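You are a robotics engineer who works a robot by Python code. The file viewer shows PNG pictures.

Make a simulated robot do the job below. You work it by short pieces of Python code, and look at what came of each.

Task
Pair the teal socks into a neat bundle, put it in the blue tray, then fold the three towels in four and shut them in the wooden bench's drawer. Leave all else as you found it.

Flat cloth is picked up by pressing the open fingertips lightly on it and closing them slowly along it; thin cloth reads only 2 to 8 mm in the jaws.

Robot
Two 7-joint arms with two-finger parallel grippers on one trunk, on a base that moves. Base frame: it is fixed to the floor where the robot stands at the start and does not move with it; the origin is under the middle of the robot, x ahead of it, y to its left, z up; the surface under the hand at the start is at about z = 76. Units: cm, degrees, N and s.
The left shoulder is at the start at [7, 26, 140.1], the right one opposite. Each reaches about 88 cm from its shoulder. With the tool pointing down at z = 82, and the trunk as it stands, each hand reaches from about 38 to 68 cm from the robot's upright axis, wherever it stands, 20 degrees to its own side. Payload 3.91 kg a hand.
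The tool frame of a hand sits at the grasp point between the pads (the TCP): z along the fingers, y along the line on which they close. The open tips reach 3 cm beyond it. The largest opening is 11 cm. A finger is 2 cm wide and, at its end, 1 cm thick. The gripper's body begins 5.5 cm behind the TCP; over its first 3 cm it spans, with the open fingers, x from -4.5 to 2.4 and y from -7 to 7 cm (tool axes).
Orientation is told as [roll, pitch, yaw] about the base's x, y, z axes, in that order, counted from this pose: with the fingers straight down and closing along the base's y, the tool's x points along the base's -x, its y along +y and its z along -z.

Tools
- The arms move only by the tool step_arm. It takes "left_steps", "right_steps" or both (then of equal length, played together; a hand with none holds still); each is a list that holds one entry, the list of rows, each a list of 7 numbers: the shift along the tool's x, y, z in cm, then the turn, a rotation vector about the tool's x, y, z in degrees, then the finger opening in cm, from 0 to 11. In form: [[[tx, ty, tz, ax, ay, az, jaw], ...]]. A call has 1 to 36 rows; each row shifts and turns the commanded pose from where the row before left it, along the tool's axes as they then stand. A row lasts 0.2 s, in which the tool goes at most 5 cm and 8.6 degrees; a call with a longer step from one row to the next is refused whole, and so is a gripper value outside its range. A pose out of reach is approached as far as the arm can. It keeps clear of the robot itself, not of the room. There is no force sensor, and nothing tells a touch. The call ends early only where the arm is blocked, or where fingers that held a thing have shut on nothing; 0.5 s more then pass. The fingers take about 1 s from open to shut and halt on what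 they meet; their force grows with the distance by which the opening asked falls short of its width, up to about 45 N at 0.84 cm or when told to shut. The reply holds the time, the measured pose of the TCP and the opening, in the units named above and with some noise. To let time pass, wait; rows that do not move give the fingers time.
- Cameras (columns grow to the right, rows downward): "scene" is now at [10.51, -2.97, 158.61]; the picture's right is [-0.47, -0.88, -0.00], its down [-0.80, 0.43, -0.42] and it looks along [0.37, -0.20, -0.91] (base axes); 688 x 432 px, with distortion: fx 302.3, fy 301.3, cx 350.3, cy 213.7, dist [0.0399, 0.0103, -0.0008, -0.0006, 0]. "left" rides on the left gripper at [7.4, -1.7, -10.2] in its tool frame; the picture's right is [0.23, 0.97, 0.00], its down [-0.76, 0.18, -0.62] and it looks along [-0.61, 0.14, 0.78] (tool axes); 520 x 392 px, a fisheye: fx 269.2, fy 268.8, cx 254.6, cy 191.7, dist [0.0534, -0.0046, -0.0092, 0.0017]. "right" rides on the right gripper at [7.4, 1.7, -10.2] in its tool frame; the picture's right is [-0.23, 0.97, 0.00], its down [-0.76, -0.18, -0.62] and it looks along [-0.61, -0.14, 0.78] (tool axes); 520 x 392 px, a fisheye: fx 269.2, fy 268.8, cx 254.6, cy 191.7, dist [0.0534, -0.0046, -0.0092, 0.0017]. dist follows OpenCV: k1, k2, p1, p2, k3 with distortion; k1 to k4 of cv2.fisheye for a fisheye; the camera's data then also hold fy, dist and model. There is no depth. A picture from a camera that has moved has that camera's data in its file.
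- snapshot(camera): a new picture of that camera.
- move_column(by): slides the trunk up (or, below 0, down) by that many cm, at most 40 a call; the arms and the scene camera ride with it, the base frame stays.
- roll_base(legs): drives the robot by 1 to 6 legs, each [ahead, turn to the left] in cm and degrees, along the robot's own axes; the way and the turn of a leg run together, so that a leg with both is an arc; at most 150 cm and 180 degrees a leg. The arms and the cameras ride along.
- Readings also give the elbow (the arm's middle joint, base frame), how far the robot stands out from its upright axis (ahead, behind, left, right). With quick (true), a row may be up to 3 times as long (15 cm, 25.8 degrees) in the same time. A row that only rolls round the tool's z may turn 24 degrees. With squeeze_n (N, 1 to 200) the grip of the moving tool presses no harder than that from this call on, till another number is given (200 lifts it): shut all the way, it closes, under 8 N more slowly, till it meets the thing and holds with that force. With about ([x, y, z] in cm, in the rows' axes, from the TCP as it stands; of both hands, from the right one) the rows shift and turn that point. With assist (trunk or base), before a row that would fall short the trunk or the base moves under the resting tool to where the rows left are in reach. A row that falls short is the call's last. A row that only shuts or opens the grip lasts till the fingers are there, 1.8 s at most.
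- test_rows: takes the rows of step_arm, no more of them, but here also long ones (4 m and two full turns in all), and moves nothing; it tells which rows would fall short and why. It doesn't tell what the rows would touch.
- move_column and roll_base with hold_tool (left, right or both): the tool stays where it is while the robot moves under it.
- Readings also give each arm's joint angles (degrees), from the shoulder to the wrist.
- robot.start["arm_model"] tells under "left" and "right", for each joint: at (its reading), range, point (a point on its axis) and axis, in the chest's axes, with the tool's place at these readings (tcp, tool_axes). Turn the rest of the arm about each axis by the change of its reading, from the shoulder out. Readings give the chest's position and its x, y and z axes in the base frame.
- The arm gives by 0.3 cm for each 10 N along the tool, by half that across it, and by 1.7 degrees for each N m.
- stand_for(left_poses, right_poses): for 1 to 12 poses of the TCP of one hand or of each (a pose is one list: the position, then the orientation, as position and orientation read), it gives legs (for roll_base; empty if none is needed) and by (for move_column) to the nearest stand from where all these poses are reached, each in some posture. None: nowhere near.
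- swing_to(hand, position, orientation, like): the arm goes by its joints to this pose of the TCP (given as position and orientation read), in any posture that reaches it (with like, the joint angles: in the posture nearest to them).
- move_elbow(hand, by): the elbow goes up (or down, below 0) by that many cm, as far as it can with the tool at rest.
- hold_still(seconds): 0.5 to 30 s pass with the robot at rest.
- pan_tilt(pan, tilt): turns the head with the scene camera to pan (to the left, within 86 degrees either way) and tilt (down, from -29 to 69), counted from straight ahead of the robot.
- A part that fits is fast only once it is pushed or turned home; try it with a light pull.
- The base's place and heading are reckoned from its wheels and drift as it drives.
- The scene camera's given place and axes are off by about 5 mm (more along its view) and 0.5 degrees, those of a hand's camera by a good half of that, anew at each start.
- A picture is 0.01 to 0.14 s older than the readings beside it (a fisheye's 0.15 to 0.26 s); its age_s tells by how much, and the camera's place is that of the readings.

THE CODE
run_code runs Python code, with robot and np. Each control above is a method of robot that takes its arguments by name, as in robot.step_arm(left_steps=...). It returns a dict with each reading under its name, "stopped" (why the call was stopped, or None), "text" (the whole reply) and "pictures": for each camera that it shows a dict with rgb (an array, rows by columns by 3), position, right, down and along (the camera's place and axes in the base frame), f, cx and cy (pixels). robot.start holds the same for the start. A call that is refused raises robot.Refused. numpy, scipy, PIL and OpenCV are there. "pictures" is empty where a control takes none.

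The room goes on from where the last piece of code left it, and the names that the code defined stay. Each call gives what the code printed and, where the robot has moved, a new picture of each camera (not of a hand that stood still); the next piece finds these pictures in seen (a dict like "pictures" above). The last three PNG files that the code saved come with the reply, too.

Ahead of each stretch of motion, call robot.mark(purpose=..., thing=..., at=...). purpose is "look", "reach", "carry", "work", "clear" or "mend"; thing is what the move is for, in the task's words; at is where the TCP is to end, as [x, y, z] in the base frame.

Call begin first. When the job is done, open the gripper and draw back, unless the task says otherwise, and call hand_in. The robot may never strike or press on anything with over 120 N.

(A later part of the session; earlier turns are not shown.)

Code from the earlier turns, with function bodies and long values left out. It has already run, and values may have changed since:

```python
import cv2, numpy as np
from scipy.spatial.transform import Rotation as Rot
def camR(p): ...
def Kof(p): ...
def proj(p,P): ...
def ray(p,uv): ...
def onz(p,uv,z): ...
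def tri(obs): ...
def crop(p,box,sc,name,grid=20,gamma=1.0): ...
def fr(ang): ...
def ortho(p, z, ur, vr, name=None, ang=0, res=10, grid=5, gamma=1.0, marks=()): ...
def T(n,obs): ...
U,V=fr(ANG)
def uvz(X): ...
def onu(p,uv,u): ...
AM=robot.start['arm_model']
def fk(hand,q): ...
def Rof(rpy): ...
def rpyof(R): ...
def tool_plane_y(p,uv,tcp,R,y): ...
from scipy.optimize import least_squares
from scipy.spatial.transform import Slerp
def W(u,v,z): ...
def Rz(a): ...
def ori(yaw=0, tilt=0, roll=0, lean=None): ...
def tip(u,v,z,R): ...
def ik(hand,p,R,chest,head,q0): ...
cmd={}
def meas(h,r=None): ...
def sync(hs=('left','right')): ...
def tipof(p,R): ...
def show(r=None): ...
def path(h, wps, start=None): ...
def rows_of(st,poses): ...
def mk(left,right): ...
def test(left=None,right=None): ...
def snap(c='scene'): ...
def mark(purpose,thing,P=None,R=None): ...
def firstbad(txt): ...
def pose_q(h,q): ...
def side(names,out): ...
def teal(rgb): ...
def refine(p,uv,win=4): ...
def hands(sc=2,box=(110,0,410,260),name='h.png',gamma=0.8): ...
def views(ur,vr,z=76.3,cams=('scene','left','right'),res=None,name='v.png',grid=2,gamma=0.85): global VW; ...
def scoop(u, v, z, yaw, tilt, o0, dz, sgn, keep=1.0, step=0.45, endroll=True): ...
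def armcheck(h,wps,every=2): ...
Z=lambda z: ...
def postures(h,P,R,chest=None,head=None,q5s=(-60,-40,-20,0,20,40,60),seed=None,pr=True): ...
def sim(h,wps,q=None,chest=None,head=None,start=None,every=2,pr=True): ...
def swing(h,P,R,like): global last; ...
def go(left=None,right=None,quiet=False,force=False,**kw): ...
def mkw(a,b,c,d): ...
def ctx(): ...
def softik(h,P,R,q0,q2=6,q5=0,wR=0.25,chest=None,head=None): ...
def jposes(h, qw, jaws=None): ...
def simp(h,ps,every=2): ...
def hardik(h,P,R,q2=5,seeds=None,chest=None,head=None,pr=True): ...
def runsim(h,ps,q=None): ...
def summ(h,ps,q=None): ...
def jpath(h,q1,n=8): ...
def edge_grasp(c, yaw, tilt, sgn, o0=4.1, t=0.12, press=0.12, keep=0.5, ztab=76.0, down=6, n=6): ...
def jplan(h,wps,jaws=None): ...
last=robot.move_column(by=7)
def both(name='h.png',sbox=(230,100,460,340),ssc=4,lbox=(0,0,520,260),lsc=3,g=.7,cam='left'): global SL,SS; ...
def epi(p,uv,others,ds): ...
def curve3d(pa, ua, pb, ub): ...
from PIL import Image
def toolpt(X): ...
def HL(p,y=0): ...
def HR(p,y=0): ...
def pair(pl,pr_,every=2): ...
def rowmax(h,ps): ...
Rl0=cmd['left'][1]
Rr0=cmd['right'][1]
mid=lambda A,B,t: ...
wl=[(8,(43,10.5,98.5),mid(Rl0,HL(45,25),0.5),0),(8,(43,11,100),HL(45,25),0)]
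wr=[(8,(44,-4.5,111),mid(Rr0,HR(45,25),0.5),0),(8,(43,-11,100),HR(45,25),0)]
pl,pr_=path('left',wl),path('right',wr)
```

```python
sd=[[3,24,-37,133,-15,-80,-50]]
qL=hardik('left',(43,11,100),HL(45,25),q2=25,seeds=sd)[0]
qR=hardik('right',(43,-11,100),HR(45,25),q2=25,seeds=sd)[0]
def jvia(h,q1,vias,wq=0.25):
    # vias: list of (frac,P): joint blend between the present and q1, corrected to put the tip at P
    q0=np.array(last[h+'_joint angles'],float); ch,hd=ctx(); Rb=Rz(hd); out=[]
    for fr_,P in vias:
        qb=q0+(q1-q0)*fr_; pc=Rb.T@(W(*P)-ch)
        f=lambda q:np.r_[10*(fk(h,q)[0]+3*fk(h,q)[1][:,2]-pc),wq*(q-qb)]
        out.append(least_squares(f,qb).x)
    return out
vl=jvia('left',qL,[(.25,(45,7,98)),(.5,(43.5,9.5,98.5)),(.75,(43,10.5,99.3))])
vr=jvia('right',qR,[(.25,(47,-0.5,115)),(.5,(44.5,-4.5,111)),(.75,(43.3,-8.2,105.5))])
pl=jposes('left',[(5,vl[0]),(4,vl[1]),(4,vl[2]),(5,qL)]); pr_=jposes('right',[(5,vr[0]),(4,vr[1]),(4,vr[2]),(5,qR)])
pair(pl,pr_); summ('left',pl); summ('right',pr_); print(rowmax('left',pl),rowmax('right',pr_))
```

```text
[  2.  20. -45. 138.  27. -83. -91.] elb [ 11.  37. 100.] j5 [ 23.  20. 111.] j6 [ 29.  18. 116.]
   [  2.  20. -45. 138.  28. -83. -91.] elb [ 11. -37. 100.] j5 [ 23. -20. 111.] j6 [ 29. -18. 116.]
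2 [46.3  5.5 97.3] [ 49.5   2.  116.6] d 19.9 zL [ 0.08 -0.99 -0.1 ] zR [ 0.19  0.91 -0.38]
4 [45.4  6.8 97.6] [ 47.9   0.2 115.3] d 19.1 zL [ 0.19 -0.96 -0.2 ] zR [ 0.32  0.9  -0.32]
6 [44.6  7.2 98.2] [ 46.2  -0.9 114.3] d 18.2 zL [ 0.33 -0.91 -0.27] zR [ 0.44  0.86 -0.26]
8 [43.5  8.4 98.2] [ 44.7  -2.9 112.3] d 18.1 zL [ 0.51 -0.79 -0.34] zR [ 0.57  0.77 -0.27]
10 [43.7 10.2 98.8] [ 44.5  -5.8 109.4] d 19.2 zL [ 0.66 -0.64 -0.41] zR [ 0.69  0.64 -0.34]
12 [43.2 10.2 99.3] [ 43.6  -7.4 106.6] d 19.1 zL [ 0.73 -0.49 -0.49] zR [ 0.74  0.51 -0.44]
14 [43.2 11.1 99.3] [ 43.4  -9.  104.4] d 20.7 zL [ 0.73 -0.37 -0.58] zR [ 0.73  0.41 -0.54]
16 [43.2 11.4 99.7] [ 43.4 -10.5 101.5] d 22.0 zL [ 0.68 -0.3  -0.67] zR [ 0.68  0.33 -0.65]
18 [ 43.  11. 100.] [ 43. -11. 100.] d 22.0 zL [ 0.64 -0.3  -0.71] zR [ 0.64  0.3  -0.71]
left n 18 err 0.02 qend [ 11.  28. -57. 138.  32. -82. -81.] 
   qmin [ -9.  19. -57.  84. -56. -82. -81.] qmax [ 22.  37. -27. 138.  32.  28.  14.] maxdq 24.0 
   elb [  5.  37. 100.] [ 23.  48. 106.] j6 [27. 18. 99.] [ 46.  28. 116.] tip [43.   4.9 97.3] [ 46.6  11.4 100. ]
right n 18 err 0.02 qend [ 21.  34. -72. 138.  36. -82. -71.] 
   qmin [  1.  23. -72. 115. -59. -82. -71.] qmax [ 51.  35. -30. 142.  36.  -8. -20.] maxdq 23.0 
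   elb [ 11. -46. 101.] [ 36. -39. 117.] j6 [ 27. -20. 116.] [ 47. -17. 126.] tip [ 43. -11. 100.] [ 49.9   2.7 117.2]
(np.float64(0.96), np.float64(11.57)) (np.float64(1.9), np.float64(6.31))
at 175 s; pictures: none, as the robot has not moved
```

```python
ch,hd=ctx()
for dz in (0,4):
  for u,z,pi,y in ((44,99,45,12),(44,99,45,20),(44,99,35,15),(44,99,55,20)):
    print(dz,u,z,pi,y); postures('right',(u,-11,z),HR(pi,y),chest=ch+Z(dz),q5s=(-70,-50,-30,-10,10),seed=[10,24,-40,133,-30,-80,-20])
```

```text
0 44 99 45 12
   [  0.   2. -14. 135. -70. -90. -17.] elb [ 11. -27.  99.] j5 [ 29. -22. 113.] j6 [ 29. -14. 115.]
   [  7.  16. -31. 135. -50. -90. -15.] elb [ 14. -35. 100.] j5 [ 29. -22. 113.] j6 [ 29. -14. 115.]
   [ 19.  28. -53. 135. -30. -91. -12.] elb [ 20. -42. 104.] j5 [ 29. -22. 113.] j6 [ 29. -14. 115.]
   [ 36.  34. -78. 135. -10. -91.  -8.] elb [ 27. -45. 110.] j5 [ 30. -22. 114.] j6 [ 29. -14. 115.]
   [  56.   34. -106.  135.   10.  -91.   -5.] elb [ 34. -45. 117.] j5 [ 30. -22. 114.] j6 [ 29. -14. 115.]
0 44 99 45 20
   [-11. -19.   6. 136. -50. -81. -74.] elb [  4. -14. 101.] j5 [ 24. -20. 110.] j6 [ 29. -16. 115.]
   [ -6.   6. -18. 135. -30. -82. -59.] elb [  7. -29.  99.] j5 [ 26. -22. 111.] j6 [ 29. -16. 115.]
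   [  9.  27. -45. 135. -10. -83. -44.] elb [ 15. -41. 103.] j5 [ 27. -23. 111.] j6 [ 29. -16. 115.]
   [ 36.  38. -83. 135.  10. -83. -30.] elb [ 27. -47. 111.] j5 [ 28. -24. 113.] j6 [ 29. -16. 115.]
0 44 99 35 15
   [ -5. -20.   2. 134. -50. -98. -67.] elb [  8. -13. 101.] j5 [ 28. -19. 112.] j6 [ 32. -14. 117.]
   [ -3.  -6. -13. 134. -30. -98. -66.] elb [  9. -21.  99.] j5 [ 28. -19. 112.] j6 [ 32. -14. 117.]
   [  2.   8. -29. 134. -10. -98. -65.] elb [ 12. -30.  99.] j5 [ 28. -19. 112.] j6 [ 32. -14. 117.]
   [ 11.  19. -46. 134.  10. -98. -63.] elb [ 17. -36. 101.] j5 [ 28. -19. 112.] j6 [ 32. -14. 117.]
0 44 99 55 20
   [  61.   27. -104.  135.  -70.  -92.   70.] elb [ 38. -41. 119.] j5 [ 32. -18. 117.] j6 [ 27. -17. 112.]
   [-20. -21.   4. 135. -30. -63. -96.] elb [ -1. -13. 102.] j5 [ 20. -19. 108.] j6 [ 27. -17. 112.]
   [ -19.  -11.   -9.  134.  -10.  -64. -100.] elb [ -2. -19. 101.] j5 [ 20. -18. 108.] j6 [ 27. -17. 112.]
   [ -16.    1.  -22.  134.   10.  -64. -103.] elb [ -0. -25.  99.] j5 [ 20. -18. 108.] j6 [ 27. -17. 112.]
4 44 99 45 12
   [ 25.  26. -55. 129. -70. -88.  30.] elb [ 24. -40. 109.] j5 [ 33. -20. 118.] j6 [ 29. -14. 115.]
   [ 35.  31. -73. 129. -50. -87.  27.] elb [ 28. -43. 113.] j5 [ 32. -21. 117.] j6 [ 29. -14. 115.]
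   [ 47.  33. -91. 129. -30. -87.  22.] elb [ 32. -44. 118.] j5 [ 32. -21. 117.] j6 [ 29. -14. 115.]
   [  58.   32. -109.  129.  -10.  -87.   18.] elb [ 36. -44. 122.] j5 [ 32. -21. 117.] j6 [ 29. -14. 115.]
   [  68.   27. -126.  129.   10.  -87.   13.] elb [ 39. -41. 126.] j5 [ 31. -21. 116.] j6 [ 29. -14. 115.]
4 44 99 45 20
   [  72.   19. -118.  129.  -70.  -79.   86.] elb [ 42. -36. 128.] j5 [ 34. -15. 121.] j6 [ 29. -16. 115.]
   [  78.   19. -127.  130.  -50.  -79.   74.] elb [ 43. -36. 131.] j5 [ 34. -17. 121.] j6 [ 29. -16. 115.]
   [  82.   18. -135.  130.  -30.  -79.   62.] elb [ 44. -36. 133.] j5 [ 34. -18. 120.] j6 [ 29. -16. 115.]
   [  85.   16. -144.  130.  -10.  -79.   49.] elb [ 44. -35. 135.] j5 [ 34. -20. 120.] j6 [ 29. -16. 115.]
   [ -18.  -21.   -8.  130.   10.  -71. -128.] elb [ -0. -12. 106.] j5 [ 22. -14. 112.] j6 [ 29. -16. 115.]
4 44 99 35 15
   [ -4. -16.   4. 128. -70. -91. -45.] elb [  8. -16. 104.] j5 [ 29. -21. 114.] j6 [ 32. -14. 117.]
   [ -4.  -5.  -9. 128. -50. -91. -49.] elb [  8. -22. 103.] j5 [ 29. -20. 114.] j6 [ 32. -14. 117.]
   [ -2.   5. -21. 129. -30. -90. -52.] elb [  9. -29. 103.] j5 [ 28. -20. 113.] j6 [ 32. -14. 117.]
   [  3.  15. -35. 129. -10. -90. -56.] elb [ 12. -34. 104.] j5 [ 28. -20. 113.] j6 [ 32. -14. 117.]
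   [ 10.  22. -49. 129.  10. -90. -60.] elb [ 16. -38. 106.] j5 [ 27. -19. 113.] j6 [ 32. -14. 117.]
4 44 99 55 20
   [  71.   15. -127.  128.  -70.  -95.   94.] elb [ 42. -34. 127.] j5 [ 32. -15. 118.] j6 [ 27. -17. 112.]
   [ -21.   -9.   -8.  128.  -10.  -55. -100.] elb [ -3. -20. 105.] j5 [ 20. -19. 109.] j6 [ 27. -17. 112.]
   [-17.   6. -25. 128.  10. -55. -96.] elb [ -1. -29. 104.] j5 [ 20. -19. 109.] j6 [ 27. -17. 112.]
at 175 s; pictures: none, as the robot has not moved
```

```python
for pi,y in ((55,32),(60,38),(65,40)):
    print('==',pi,y)
    Lt,Rt=HL(pi,y),HR(pi,y)
    wl=[(7,(43.5,10.5,98.3),mid(Rl0,Lt,0.55),0),(8,(43.5,11,99),Lt,0)]
    wr=[(7,(45,-4.5,110),mid(Rr0,Rt,0.6),0),(8,(43.5,-11,99),Rt,0)]
    ol=summ('left',wl); o_r=summ('right',wr)
    d2l=[(8,(55,11.5,90),HL(50,22),0),(8,(71,12,79),HL(55,8),0),(7,(61,12,88),HL(50,10),0),(7,(48,12,78),HL(55,10),0)]
    d2r=[(n,(P[0],-P[1],P[2]),HR(pp,yy),0) for (n,P,_,_),(pp,yy) in zip(d2l,((50,22),(55,8),(50,10),(55,10)))]
    summ('left',path('left',d2l,path('left',wl)[-1]),ol[-1,:7]); summ('right',path('right',d2r,path('right',wr)[-1]),o_r[-1,:7])
```

```text
== 55 32
left n 15 err 0.0 qend [ -5.  25. -26. 135. -27. -59. -51.] 
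   qmin [ -5.  25. -35.  86. -56. -59. -51.] qmax [ 22.  42. -26. 135. -27.  25.  16.] maxdq 12.0 
   elb [  8.  41. 102.] [ 23.  50. 109.] j6 [ 28.  21. 100.] [ 45.  29. 112.] tip [43.5  5.  97.6] [46.5 11.  99. ]
right n 15 err 0.0 qend [ -5.  24. -25. 135. -28. -59. -51.] 
   qmin [ -5.  24. -47. 117. -60. -59. -51.] qmax [ 52.  36. -25. 140. -28. -10.   2.] maxdq 10.0 
   elb [  7. -46. 101.] [ 36. -40. 117.] j6 [ 28. -21. 112.] [ 46. -17. 126.] tip [ 43.5 -11.   99. ] [ 49.8   2.7 117.2]
left n 30 err 0.0 qend [ -7.  10. -38.  91.  24. -27. -81.] 
   qmin [ -7.  -1. -38.  50. -26. -60. -82.] qmax [ 25.  24. -24. 134.  24. -20. -52.] maxdq 9.0 
   elb [ 5. 24. 99.] [ 26.  40. 104.] j6 [28. 15. 91.] [ 53.  20. 111.] tip [43.8 11.  78. ] [71.  12.  98.7]
right n 30 err 0.0 qend [ -7.  10. -38.  91.  24. -27. -81.] 
   qmin [ -7.  -1. -38.  49. -27. -60. -82.] qmax [ 25.  23. -24. 134.  24. -20. -52.] maxdq 9.0 
   elb [  5. -40.  99.] [ 26. -24. 104.] j6 [ 28. -20.  91.] [ 53. -15. 111.] tip [ 43.8 -12.   78. ] [ 71.  -11.   98.7]
== 60 38
left n 15 err 0.0 qend [ -5.  31. -27. 132. -23. -46. -53.] 
   qmin [ -5.  29. -35.  86. -55. -46. -53.] qmax [ 22.  42. -27. 132. -23.  26.  15.] maxdq 9.0 
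   elb [  8.  43. 103.] [ 23.  50. 108.] j6 [28. 23. 99.] [ 45.  29. 110.] tip [43.5  5.  97.6] [46.5 11.  99. ]
right n 15 err 0.0 qend [ -4.  31. -28. 132. -23. -46. -53.] 
   qmin [ -4.  27. -44. 117. -60. -46. -53.] qmax [ 52.  37. -28. 138. -23. -10.  -9.] maxdq 8.0 
   elb [  8. -47. 103.] [ 36. -41. 117.] j6 [ 28. -23. 110.] [ 46. -17. 126.] tip [ 43.5 -11.   99. ] [ 49.8   2.7 117.2]
left n 30 err 0.0 qend [ -5.  12. -43.  91.  27. -28. -78.] 
   qmin [ -5.   1. -43.  50. -23. -54. -78.] qmax [ 26.  30. -28. 132.  27. -21. -54.] maxdq 9.0 
   elb [ 6. 25. 99.] [ 26.  44. 104.] j6 [29. 15. 91.] [ 53.  22. 110.] tip [43.8 11.  78. ] [71.  12.  98.7]
right n 30 err 0.0 qend [ -5.  13. -43.  91.  27. -28. -78.] 
   qmin [ -5.   1. -43.  49. -22. -54. -78.] qmax [ 26.  30. -28. 132.  27. -21. -54.] maxdq 9.0 
   elb [  6. -44.  99.] [ 27. -25. 104.] j6 [ 29. -22.  91.] [ 53. -15. 110.] tip [ 43.8 -12.   78. ] [ 71.  -11.   98.7]
== 65 40
left n 15 err 0.0 qend [ -8.  32. -27. 130. -19. -37. -59.] 
   qmin [ -8.  29. -35.  86. -55. -37. -59.] qmax [ 22.  42. -27. 130. -19.  26.  15.] maxdq 8.0 
   elb [  6.  43. 104.] [ 23.  50. 108.] j6 [28. 24. 99.] [ 45.  29. 109.] tip [43.5  5.  97.6] [46.5 11.  99. ]
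right n 15 err 0.0 qend [ -7.  32. -28. 130. -18. -37. -59.] 
   qmin [ -7.  27. -44. 117. -60. -40. -59.] qmax [ 51.  37. -28. 137. -18. -10. -13.] maxdq 7.0 
   elb [  6. -47. 104.] [ 36. -41. 117.] j6 [ 28. -24. 108.] [ 46. -17. 126.] tip [ 43.5 -11.   99. ] [ 49.8   2.7 117.2]
left n 30 err 0.0 qend [ -5.  12. -43.  91.  27. -28. -78.] 
   qmin [ -7.   1. -43.  50. -19. -54. -78.] qmax [ 26.  31. -27. 130.  27. -21. -59.] maxdq 9.0 
   elb [ 6. 25. 99.] [ 26.  44. 104.] j6 [28. 15. 91.] [ 53.  23. 108.] tip [43.8 11.  78. ] [71.  12.  98.7]
right n 30 err 0.0 qend [ -5.  13. -43.  91.  27. -28. -78.] 
   qmin [ -7.   1. -43.  49. -18. -54. -78.] qmax [ 26.  31. -28. 130.  27. -21. -59.] maxdq 9.0 
   elb [  6. -44.  99.] [ 27. -25. 104.] j6 [ 28. -23.  91.] [ 53. -15. 108.] tip [ 43.8 -12.   78. ] [ 71.  -11.   98.7]
at 175 s; pictures: none, as the robot has not moved
```

```python
for pi,y in ((55,32),(55,28),(60,33)):
  Rt=HR(pi,y)
  for fr_,P in ((0.3,(46,-1,108)),(0.5,(47,-1,107)),(0.8,(47,-1,109)),(0.5,(44,-1,106)),(0.7,(44,0,108))):
    wr=[(7,P,mid(Rr0,Rt,fr_),0),(8,(44,-8,99),Rt,0)]
    o=runsim('right',path('right',wr)); print(pi,y,fr_,P,'elb v',o[:,9].min().round(1),o[-1,:7].round(0),'q4max',o[:,3].max().round(0),'dq',np.abs(np.diff(o[:,:7],axis=0)).max().round(0),o[:,7].max().round(2))
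```

```text
55 32 0.3 (46, -1, 108) elb v -45.4 [ -3.  21. -33. 133. -14. -62. -62.] q4max 133.0 dq 9.0 0.0
55 32 0.5 (47, -1, 107) elb v -43.6 [ -2.  21. -33. 133. -14. -62. -62.] q4max 133.0 dq 8.0 0.0
55 32 0.8 (47, -1, 109) elb v -41.5 [ -6.  15. -23. 133. -26. -62. -62.] q4max 135.0 dq 18.0 0.01
55 32 0.5 (44, -1, 106) elb v -43.4 [ -3.  21. -32. 133. -16. -62. -62.] q4max 133.0 dq 7.0 0.0
55 32 0.7 (44, 0, 108) elb v -41.6 [ -6.  15. -24. 133. -25. -62. -62.] q4max 137.0 dq 13.0 0.0
55 28 0.3 (46, -1, 108) elb v -45.0 [ -9.  11. -28. 133.  -5. -64. -81.] q4max 133.0 dq 14.0 0.0
55 28 0.5 (47, -1, 107) elb v -43.0 [ -9.  11. -28. 133.  -5. -64. -81.] q4max 133.0 dq 12.0 0.0
55 28 0.8 (47, -1, 109) elb v -41.4 [-15.  -7.  -6. 133. -34. -64. -80.] q4max 136.0 dq 32.0 0.02
55 28 0.5 (44, -1, 106) elb v -43.2 [-10.  10. -26. 133.  -7. -64. -81.] q4max 133.0 dq 10.0 0.0
55 28 0.7 (44, 0, 108) elb v -41.6 [-14.  -1. -12. 133. -25. -64. -80.] q4max 138.0 dq 20.0 0.01
60 33 0.3 (46, -1, 108) elb v -45.4 [ -6.  21. -32. 132.  -9. -54. -69.] q4max 132.0 dq 8.0 0.0
60 33 0.5 (47, -1, 107) elb v -43.6 [ -6.  21. -32. 132.  -9. -54. -69.] q4max 132.0 dq 7.0 0.0
60 33 0.8 (47, -1, 109) elb v -41.7 [-10.  16. -24. 132. -18. -54. -70.] q4max 135.0 dq 14.0 0.0
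60 33 0.5 (44, -1, 106) elb v -43.6 [ -7.  21. -31. 132. -10. -54. -69.] q4max 132.0 dq 6.0 0.0
60 33 0.7 (44, 0, 108) elb v -41.8 [-10.  15. -24. 132. -18. -54. -70.] q4max 137.0 dq 11.0 0.0
at 175 s; pictures: none, as the robot has not moved
```

```python
Lt,Rt=HL(58,35),HR(58,34)
wl=[(7,(43.5,12,98.3),mid(Rl0,Lt,0.55),0),(8,(43,14,99.5),Lt,0)]
wr=[(7,(44.5,-1,109),mid(Rr0,Rt,0.62),0),(8,(43,-8,99.5),Rt,0)]
pl,pr_=path('left',wl),path('right',wr); pair(pl,pr_,3); summ('left',pl); o=summ('right',pr_)
assert o[:,9].min()>-44.2
mark('work','red towel, spread between both hands',(43,-8,99.5),Rt)
go(wl,wr)
SS=snap('scene'); SL=snap('left'); SR=snap('right')
crop(SS,(230,190,430,340),5,'a.png',grid=20,gamma=0.8)
```

```text
3 [45.5  7.3 97.8] [ 48.1   1.9 115. ] d 18.2 zL [ 0.12 -0.97 -0.23] zR [ 0.29  0.85 -0.44]
6 [43.8 11.3 98.2] [ 45.   -0.3 110.4] d 16.8 zL [ 0.29 -0.85 -0.44] zR [ 0.48  0.74 -0.47]
9 [43.3 12.8 98.6] [ 43.9  -2.9 106.2] d 17.4 zL [ 0.45 -0.72 -0.53] zR [ 0.59  0.64 -0.5 ]
12 [43.1 13.7 99.2] [ 43.3  -6.3 101.7] d 20.1 zL [ 0.59 -0.59 -0.55] zR [ 0.66  0.54 -0.52]
15 [43.  14.  99.5] [43.  -8.  99.5] d 22.0 zL [ 0.69 -0.49 -0.53] zR [ 0.7   0.47 -0.53]
left n 15 err 0.0 qend [ -6.  34. -24. 135. -26. -49. -47.] 
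   qmin [ -6.  29. -35.  86. -55. -49. -47.] qmax [ 22.  44. -24. 135. -26.  26.  15.] maxdq 8.0 
   elb [  7.  43. 104.] [ 23.  51. 109.] j6 [ 28.  25. 100.] [ 45.  30. 111.] tip [43.   5.1 97.6] [46.5 14.  99.5]
right n 15 err 0.0 qend [ -8.  18. -25. 134. -22. -57. -64.] 
   qmin [ -8.  18. -48. 117. -60. -58. -64.] qmax [ 52.  29. -25. 137. -22. -11.  -5.] maxdq 10.0 
   elb [  5. -43. 100.] [ 36. -36. 117.] j6 [ 28. -19. 111.] [ 46. -16. 126.] tip [43.  -8.  99.5] [ 49.7   2.9 117.2]
t 178.8 stopped None base [0.61, -0.04, -22.2] chest 136.62
  left tip [42.94 14.   99.56] cmd [43.  14.  99.5] rpy [  57.9    0.2 -124.9] w 0.17 q [-5.5, 34.7, -25.8, 135.6, -24.6, -49.2, -47.7] elb [  7.  46. 105.]
  right tip [42.95 -7.98 99.65] cmd [43.  -8.  99.5] rpy [-58.1  -0.2 124.2] w 0.22 q [-7.5, 18.8, -25.7, 134.1, -21.9, -57.2, -62.4] elb [  6. -37. 100.]
at 179 s; pictures: scene, right, left, a.png
```

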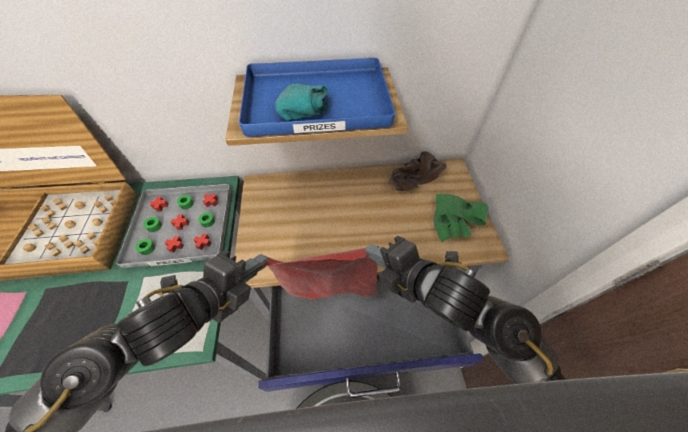

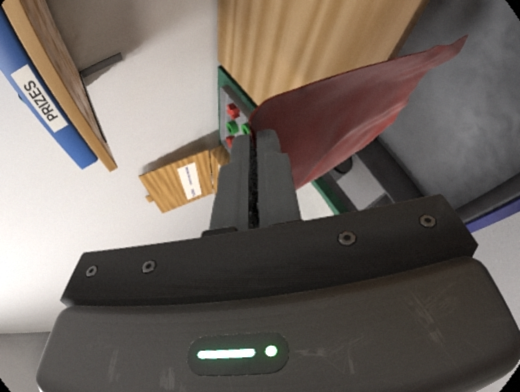

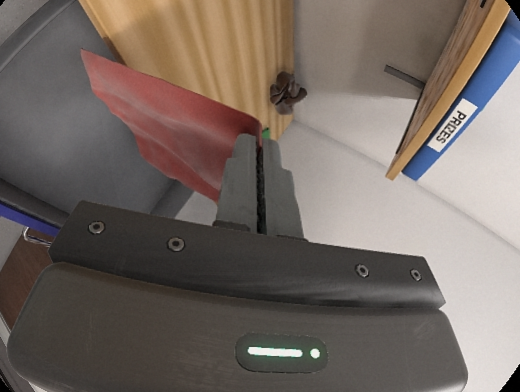

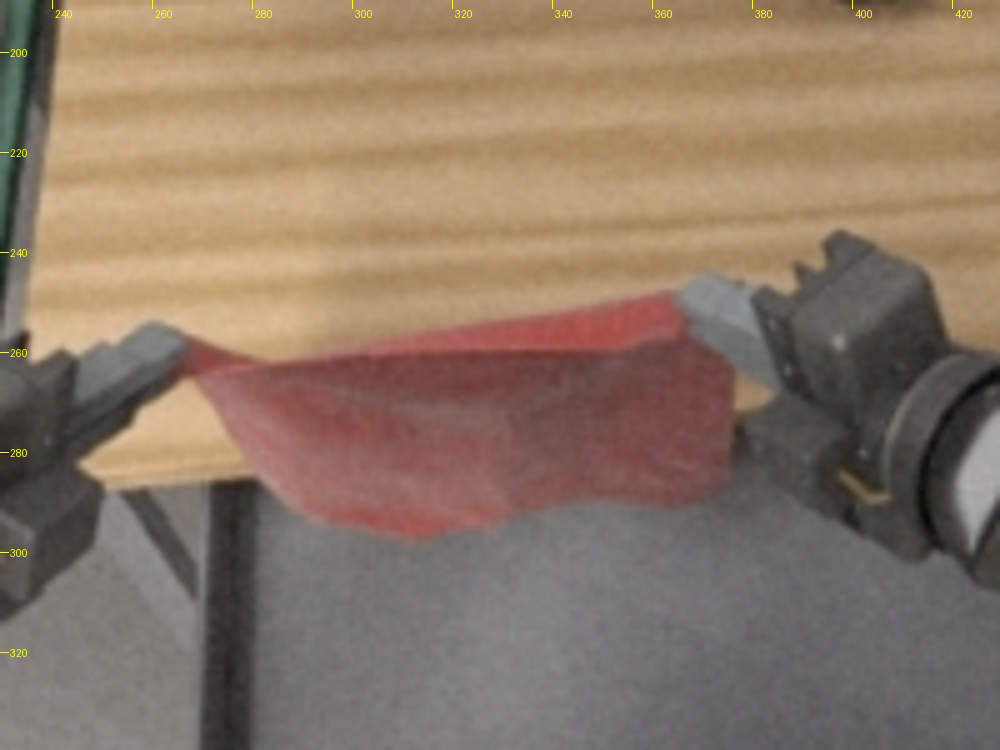

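```python
crop(SL,(60,30,300,230),4,'a.png',grid=20,gamma=0.7); crop(SR,(230,15,480,215),4,'b.png',grid=20,gamma=0.7)
for z in (72,73,74,75,76,77):
    a=onz(SL,(81,50),z)[0]; b=onz(SR,(467,36),z)[0]; print(z,uvz(a).round(1),proj(SS,a).round(0),uvz(b).round(1),proj(SS,b).round(0))
```

```text
72 [45.9 12.  72. ] [[294. 292.]] [ 43.2 -10.6  72. ] [[374. 293.]]
73 [45.6 12.4 73. ] [[292. 292.]] [ 43.  -10.9  73. ] [[375. 293.]]
74 [45.4 12.9 74. ] [[290. 292.]] [ 42.8 -11.3  74. ] [[376. 292.]]
75 [45.1 13.3 75. ] [[288. 291.]] [ 42.6 -11.6  75. ] [[378. 291.]]
76 [44.9 13.8 76. ] [[285. 291.]] [ 42.4 -11.9  76. ] [[379. 290.]]
77 [44.6 14.2 77. ] [[283. 291.]] [ 42.3 -12.2  77. ] [[381. 289.]]
at 179 s; pictures: a.png, b.png
```

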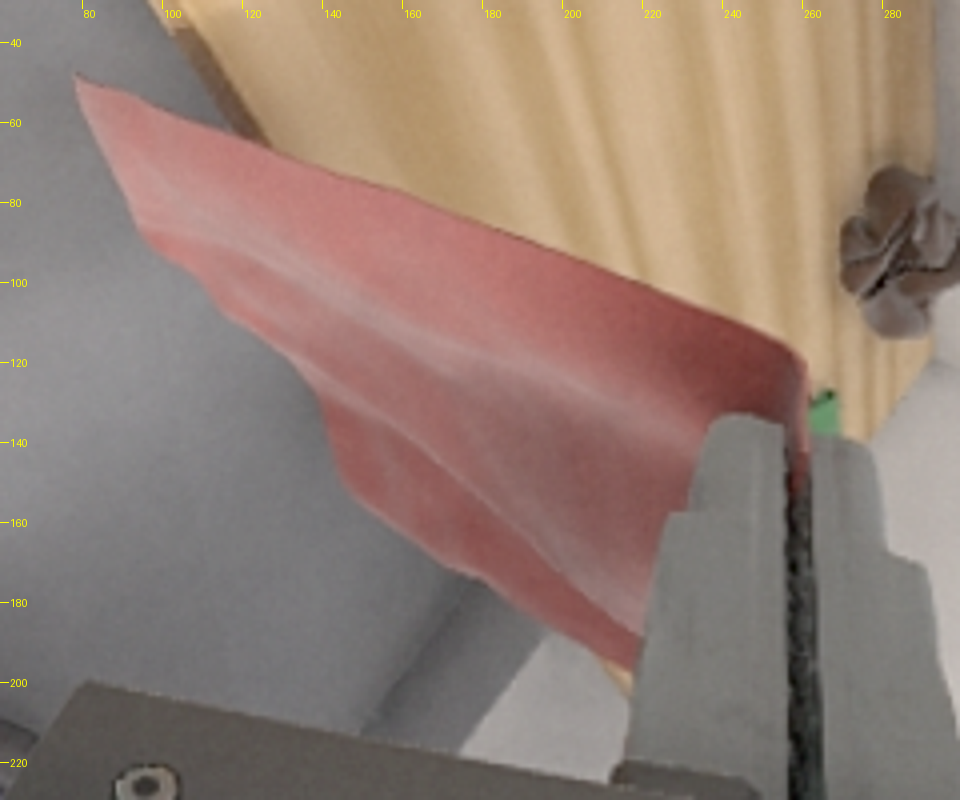

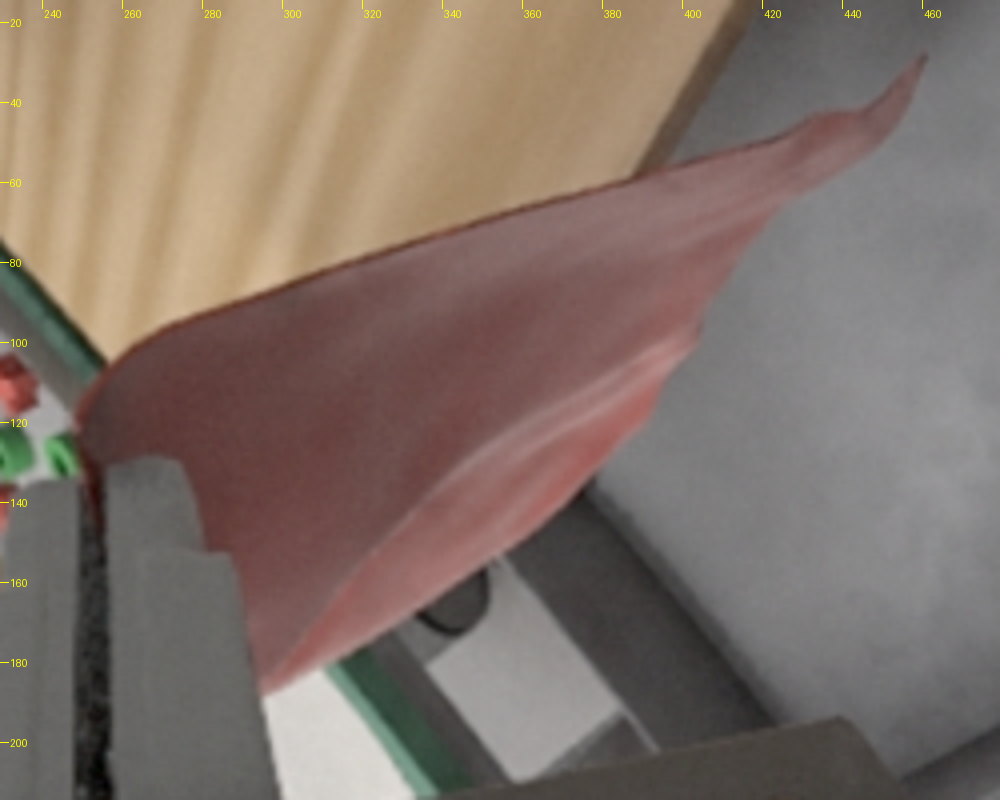

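```python
VC=3.0
def two(w,vc=None,dl=(0,0,0),dr=(0,0,0)):
    # w: (n,u,halfwidth,z,pitch,yaw,jaw)
    vc=VC if vc is None else vc
    return ([(n,np.array((u,vc+hw,z))+dl,HL(p,y),j) for n,u,hw,z,p,y,j in w],[(n,np.array((u,vc-hw,z))+dr,HR(p,y),j) for n,u,hw,z,p,y,j in w])
wl,wr=two([(5,50,11.1,92.5,55,28,0),(5,60,11.3,84,52,20,0),(6,68.5,11.4,79.5,50,14,0)])
summ('left',wl); o=summ('right',wr); assert o[:,9].min()>-44
mark('work','red towel, lay flat on the bench',wr[-1][1],wr[-1][2])
go(wl,wr)
SS=snap('scene'); SL=snap('left'); SR=snap('right')
crop(SS,(230,170,430,320),5,'a.png',grid=20,gamma=0.8)
views((40,80),(-20,25),z=76.3,cams=('scene',),name='b.png')
```

```text
left n 16 err 0.0 qend [ 22.   7. -29.  62.  -2. -30. -69.] 
   qmin [ -6.   7. -29.  62. -24. -49. -69.] qmax [ 22.  34. -25. 134.  -2. -30. -49.] maxdq 6.0 
   elb [  7.  29. 101.] [ 24.  46. 104.] j6 [28. 18. 94.] [ 52.  24. 111.] tip [43.5 14.  79.5] [68.5 14.4 99. ]
right n 16 err 0.0 qend [ 22.  -3. -24.  57.   3. -29. -81.] 
   qmin [ -8.  -3. -25.  57. -20. -58. -82.] qmax [ 22.  17. -24. 133.   3. -29. -65.] maxdq 6.0 
   elb [  5. -36.  99.] [ 24. -23. 103.] j6 [ 28. -18.  94.] [ 52. -12. 111.] tip [43.5 -8.4 79.5] [68.5 -8.  99. ]
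t 183.3 stopped None base [0.61, -0.04, -22.1] chest 136.59
  left tip [68.49 14.34 79.64] cmd [68.5 14.4 79.5] rpy [  50.1    0.  -104.2] w 0.17 q [22.0, 6.6, -28.3, 61.9, -2.7, -29.7, -70.0] elb [ 24.  29. 103.]
  right tip [68.45 -8.17 79.58] cmd [68.5 -8.4 79.5] rpy [-50.   -0.3 104.2] w 0.22 q [21.7, -3.2, -23.2, 57.7, 3.1, -29.6, -81.4] elb [ 24. -23. 103.]
at 184 s; pictures: scene, right, left, a.png, b.png
```

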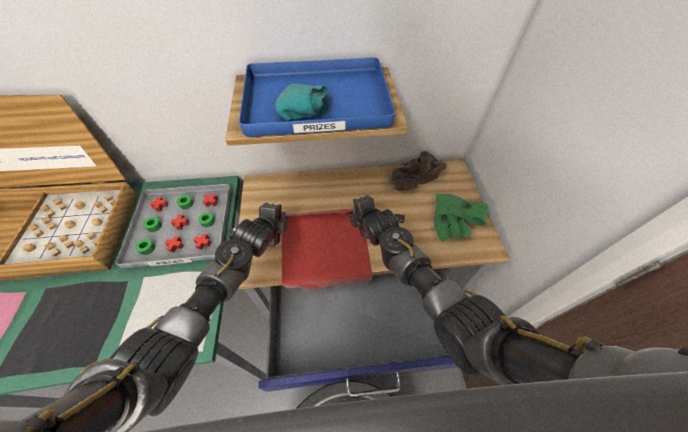

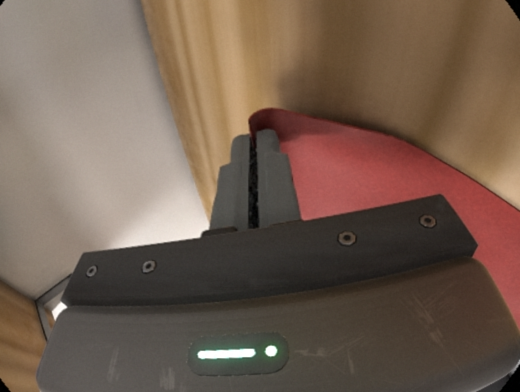

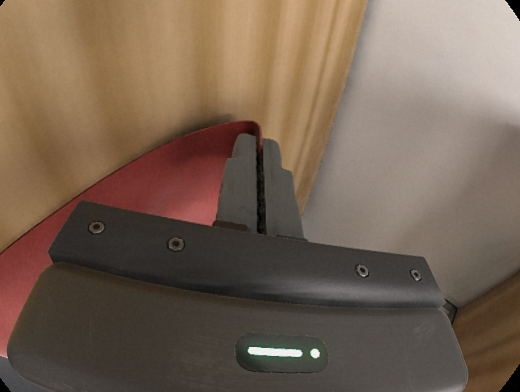

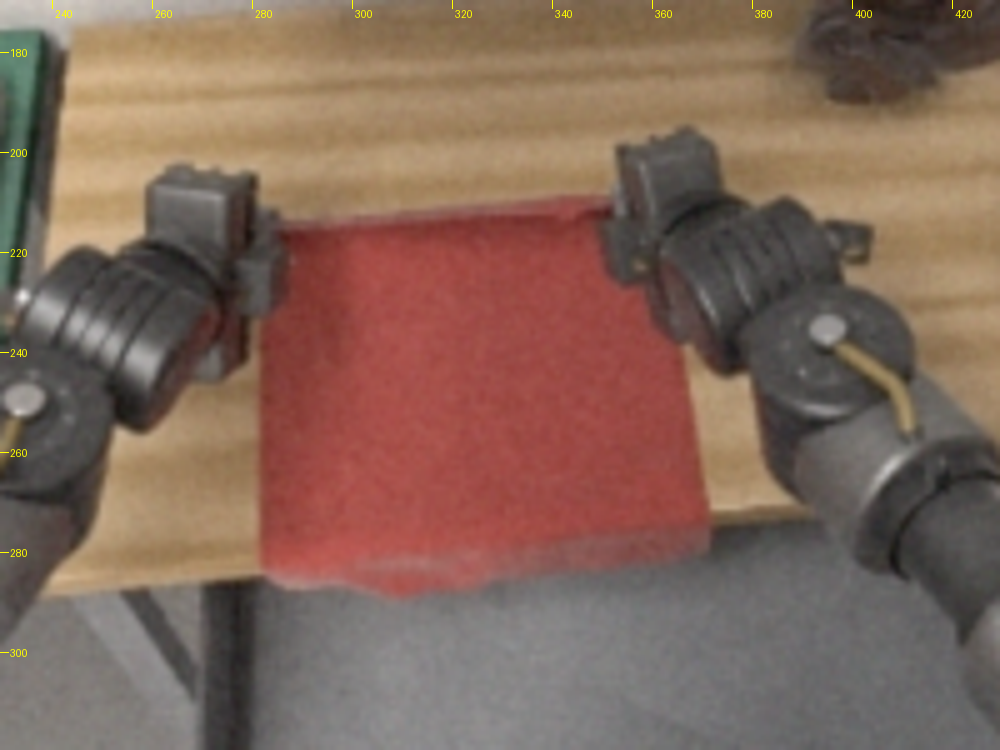

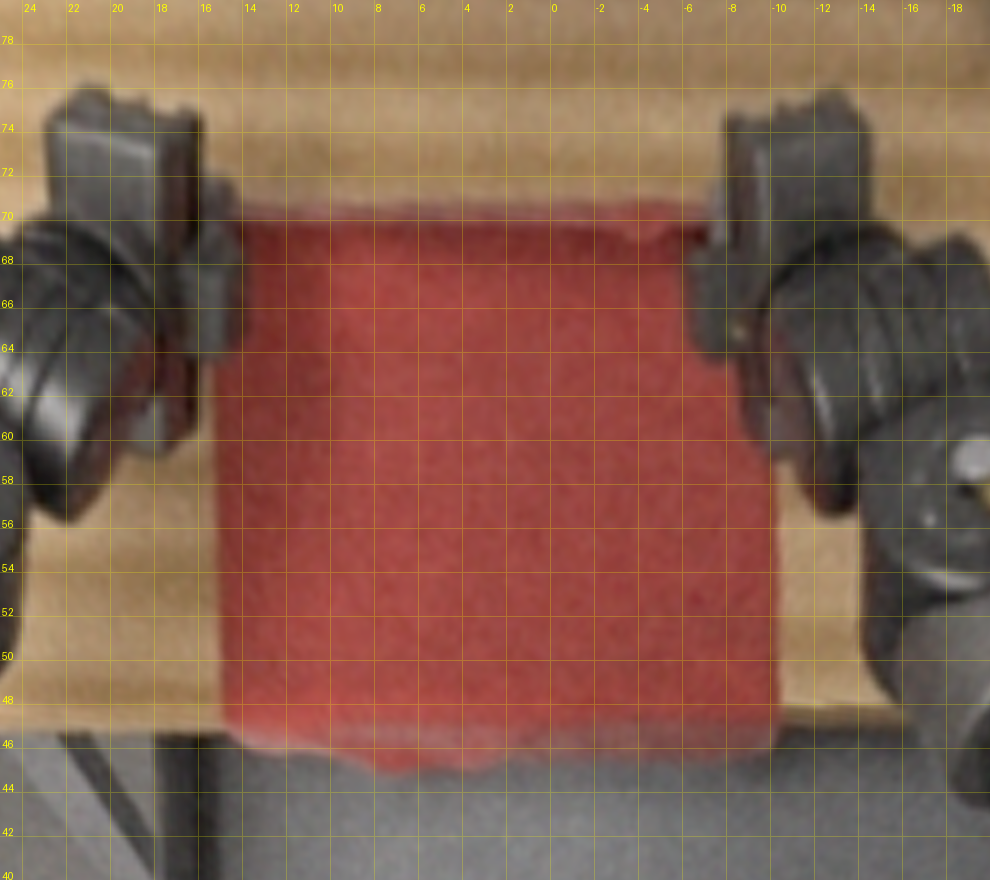

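```python
VC=3.08
wl,wr=two([(3,69.7,11.15,79.8,50,14,0),(6,61,11.15,86,50,14,0),(5,52,11.15,82.8,56,14,0),(5,48.3,11.15,77.8,62,14,0)])
summ('left',wl); o=summ('right',wr); assert o[:,9].min()>-44
mark('work','red towel, first fold',wr[-1][1],wr[-1][2])
go(wl,wr)
SS=snap('scene'); SL=snap('left'); SR=snap('right')
crop(SS,(250,210,410,320),6,'a.png',grid=20,gamma=0.8)
views((40,68),(-16,21),z=76.5,cams=('scene',),name='b.png')
side_=Image.new('RGB',(2080,784)); side_.paste(Image.fromarray(SL['rgb']).resize((1040,784),Image.LANCZOS),(0,0)); side_.paste(Image.fromarray(SR['rgb']).resize((1040,784),Image.LANCZOS),(1040,0)); side_.save('c.png')
```

```text
left n 19 err 0.0 qend [ -8.  14. -35.  89.  18. -15. -78.] 
   qmin [ -8.   6. -35.  59.  -3. -47. -78.] qmax [ 24.  15. -28.  99.  18. -15. -69.] maxdq 7.0 
   elb [ 5. 28. 99.] [ 25.  34. 103.] j6 [29. 18. 88.] [ 53.  19. 100.] tip [48.3 14.2 77.8] [69.7 14.4 86. ]
right n 19 err 0.0 qend [ -9.   4. -34.  85.  19. -14. -86.] 
   qmin [ -9.  -4. -34.  54.   3. -47. -89.] qmax [ 24.   4. -23.  95.  19. -14. -81.] maxdq 7.0 
   elb [  4. -27.  99.] [ 25. -22. 103.] j6 [ 29. -13.  88.] [ 53. -12. 100.] tip [48.3 -8.3 77.8] [69.7 -8.1 86. ]
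t 188.6 stopped None base [0.61, -0.04, -22.1] chest 136.61
  left tip [48.31 14.23 77.88] cmd [48.3  14.23 77.8 ] rpy [  61.9    0.1 -104.2] w 0.17 q [-8.5, 13.8, -35.1, 88.7, 17.4, -14.9, -78.0] elb [  5.  33. 100.]
  right tip [48.24 -7.92 77.94] cmd [48.3  -8.07 77.8 ] rpy [-62.1  -0.2 104. ] w 0.22 q [-8.9, 4.0, -33.9, 85.5, 19.0, -14.0, -86.4] elb [  4. -27.  99.]
at 189 s; pictures: scene, right, left, a.png, b.png
```

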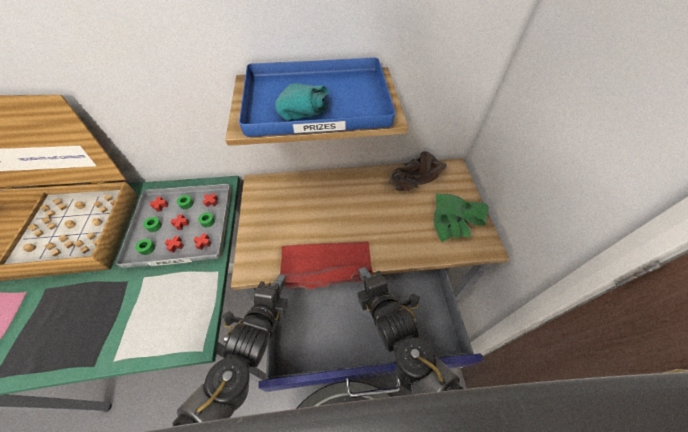

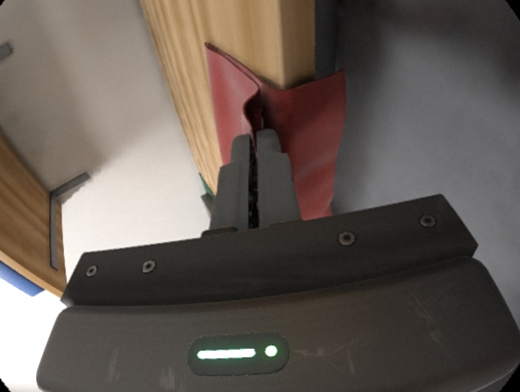

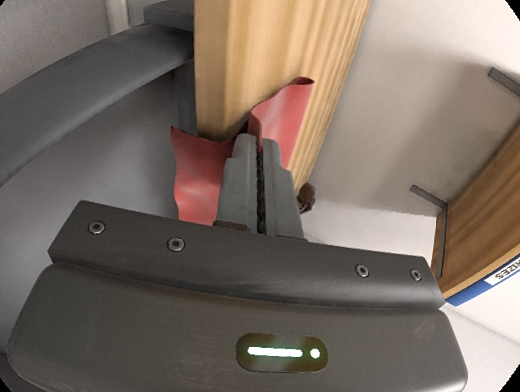

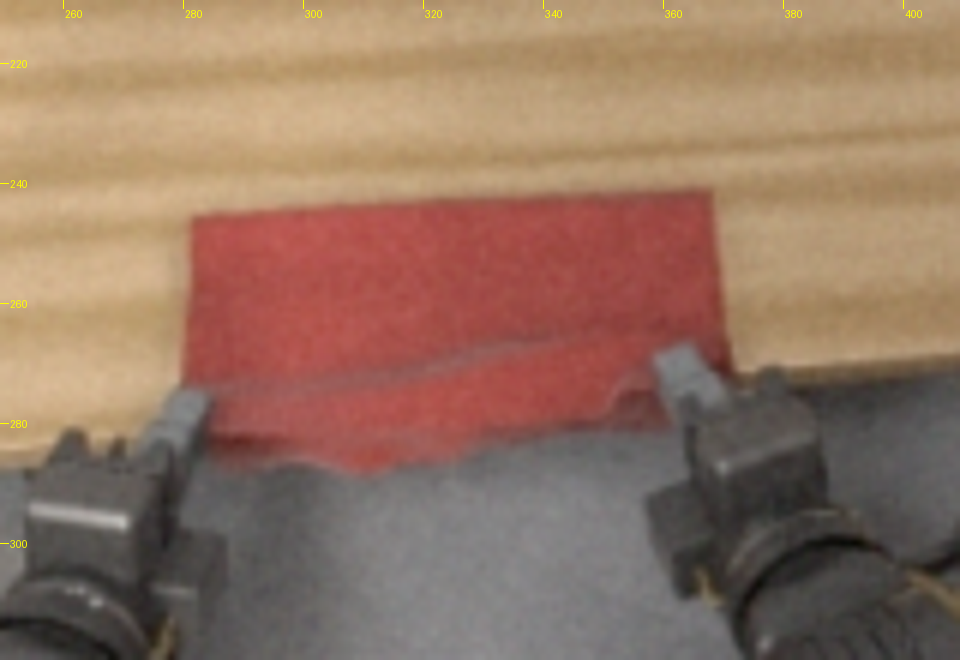

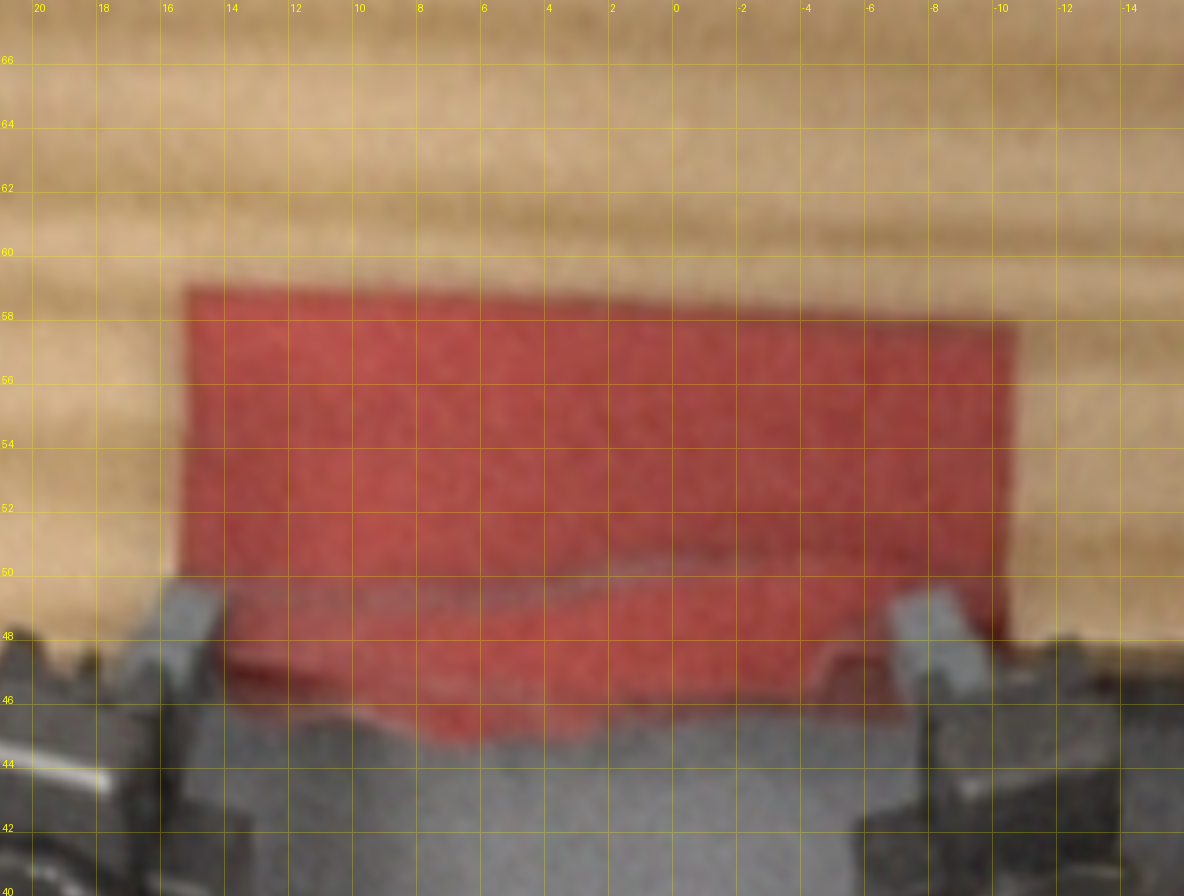

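```python
def onv(p,uv,v):
    d=ray(p,uv);o=np.array(p['position']);t=(v-o@V)/(d@V);return o+d*t[:,None]
crop(SL,(155,60,335,200),6,'a.png',grid=10,gamma=0.7); crop(SR,(190,25,370,165),6,'b.png',grid=10,gamma=0.7)
for nm,pp,pts,vs in (('L',SL,[(171,127),(190,134),(212,143),(235,133),(250,108),(280,90),(300,78),(313,80)],(14.7,15.3)),('R',SR,[(345,70),(315,82),(285,88),(265,82),(208,43)],(-9.8,-10.4))):
    for v in vs: print(nm,v,uvz(onv(pp,pts,v))[:,[0,2]].round(1).tolist())
```

```text
L 14.7 [[46.7, 73.1], [46.9, 74.5], [47.0, 75.9], [48.4, 76.5], [51.2, 75.8], [54.7, 76.2], [57.8, 76.6], [58.3, 77.5]]
L 15.3 [[46.2, 73.7], [46.3, 75.0], [46.4, 76.3], [47.8, 76.8], [50.4, 76.2], [53.7, 76.6], [56.5, 77.0], [57.0, 77.9]]
R -9.8 [[49.8, 69.6], [49.6, 72.5], [50.1, 74.4], [51.6, 74.9], [62.0, 74.7]]
R -10.4 [[49.0, 70.6], [48.8, 73.2], [49.3, 75.0], [50.6, 75.5], [60.3, 75.2]]
at 189 s; pictures: a.png, b.png
```

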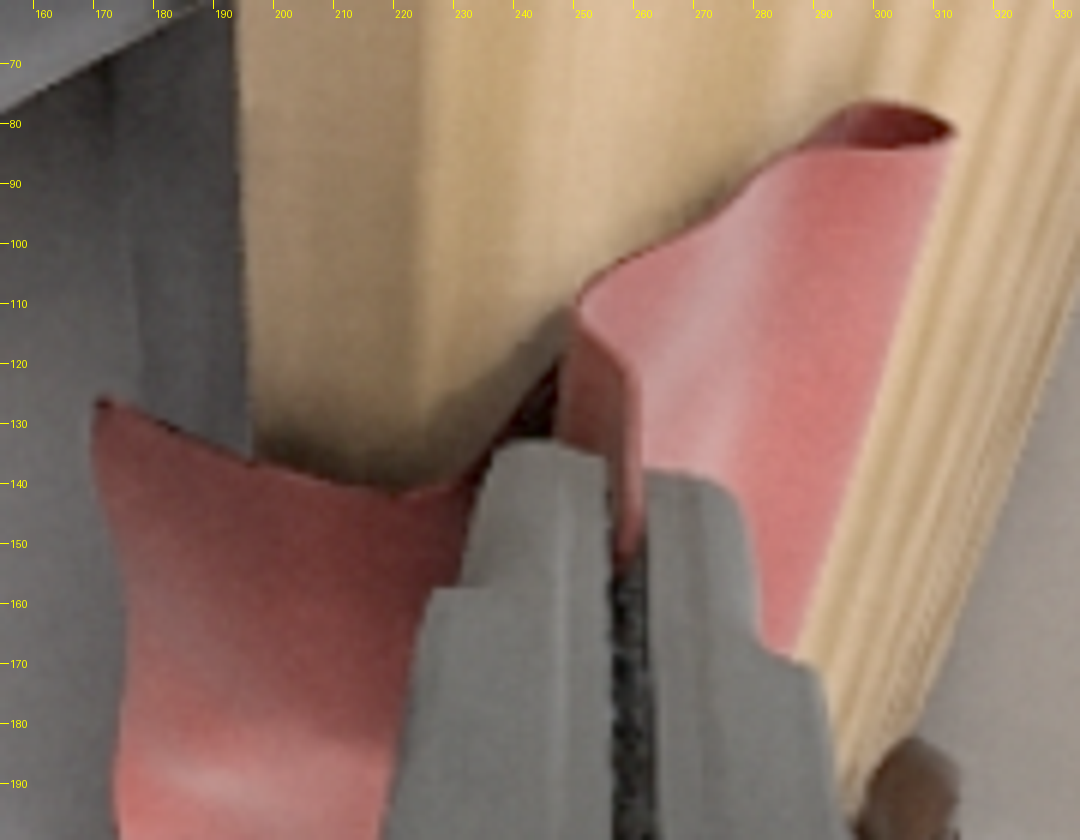

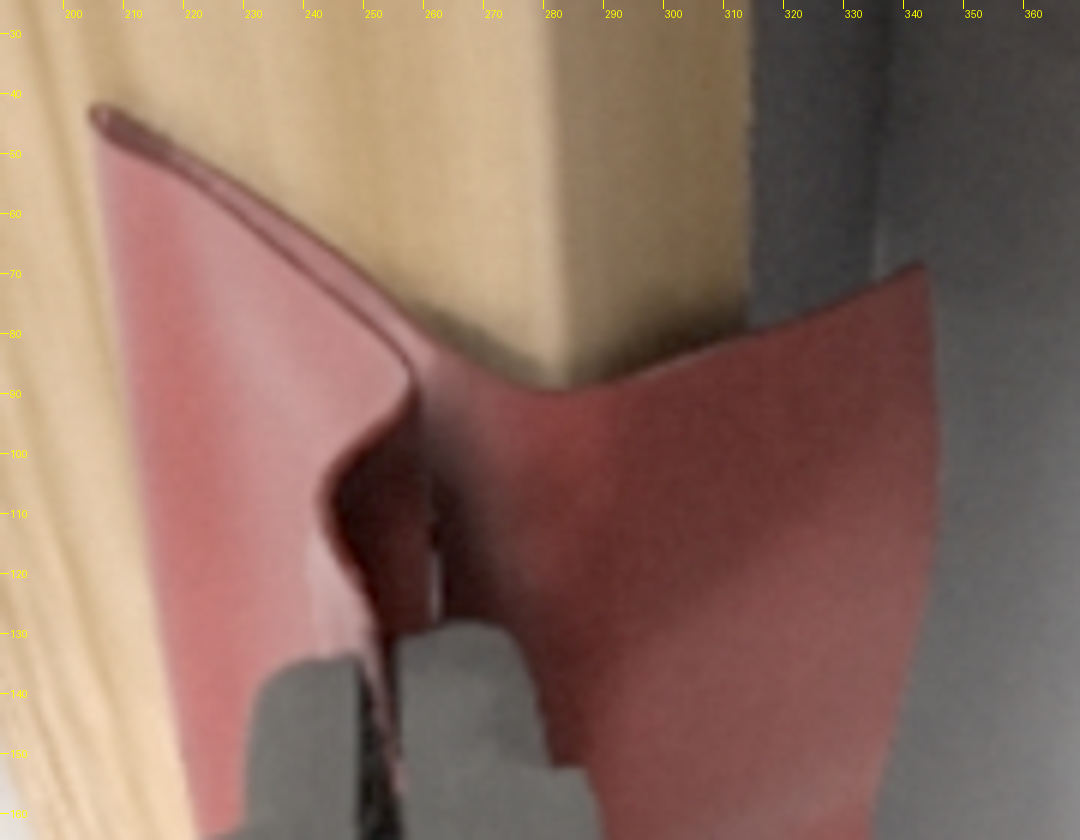

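```python
wl,wr=two([(4,54,11.1,84,54,14,0),(5,64,11.1,84.5,50,14,0),(6,72,11.1,79.8,50,14,0)])
summ('left',wl); o=summ('right',wr); assert o[:,9].min()>-44
mark('mend','red towel, draw it further onto the bench',wr[-1][1],wr[-1][2])
go(wl,wr)
SS=snap('scene'); SL=snap('left'); SR=snap('right')
views((40,78),(-18,23),z=76.2,cams=('scene',),name='b.png')
```

```text
left n 15 err 0.0 qend [ 28.   4. -27.  52.  -4. -26. -71.] 
   qmin [ -8.   4. -35.  52.  -4. -43. -78.] qmax [ 28.  15. -27.  99.  17. -19. -70.] maxdq 8.0 
   elb [ 5. 27. 99.] [ 28.  34. 104.] j6 [30. 18. 90.] [56. 19. 99.] tip [48.9 14.2 78.7] [72.  14.2 84.5]
right n 15 err 0.0 qend [ 29.  -5. -22.  46.   2. -25. -81.] 
   qmin [ -8.  -5. -34.  46.   2. -43. -89.] qmax [ 29.   4. -22.  95.  19. -18. -81.] maxdq 8.0 
   elb [  5. -27.  99.] [ 28. -21. 105.] j6 [ 30. -13.  90.] [ 56. -12.  99.] tip [48.9 -8.1 78.7] [72.  -8.  84.5]
t 192.4 stopped None base [0.61, -0.04, -22.1] chest 136.61
  left tip [71.96 14.13 79.93] cmd [72.   14.18 79.8 ] rpy [  50.1   -0.1 -104. ] w 0.17 q [28.1, 4.4, -27.8, 51.8, -4.0, -26.0, -69.9] elb [ 28.  27. 104.]
  right tip [71.91 -7.85 79.94] cmd [72.   -8.02 79.8 ] rpy [-50.2   0.  104.3] w 0.22 q [28.6, -4.6, -23.3, 46.9, 2.0, -25.5, -79.9] elb [ 28. -22. 105.]
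at 192 s; pictures: scene, right, left, b.png
```

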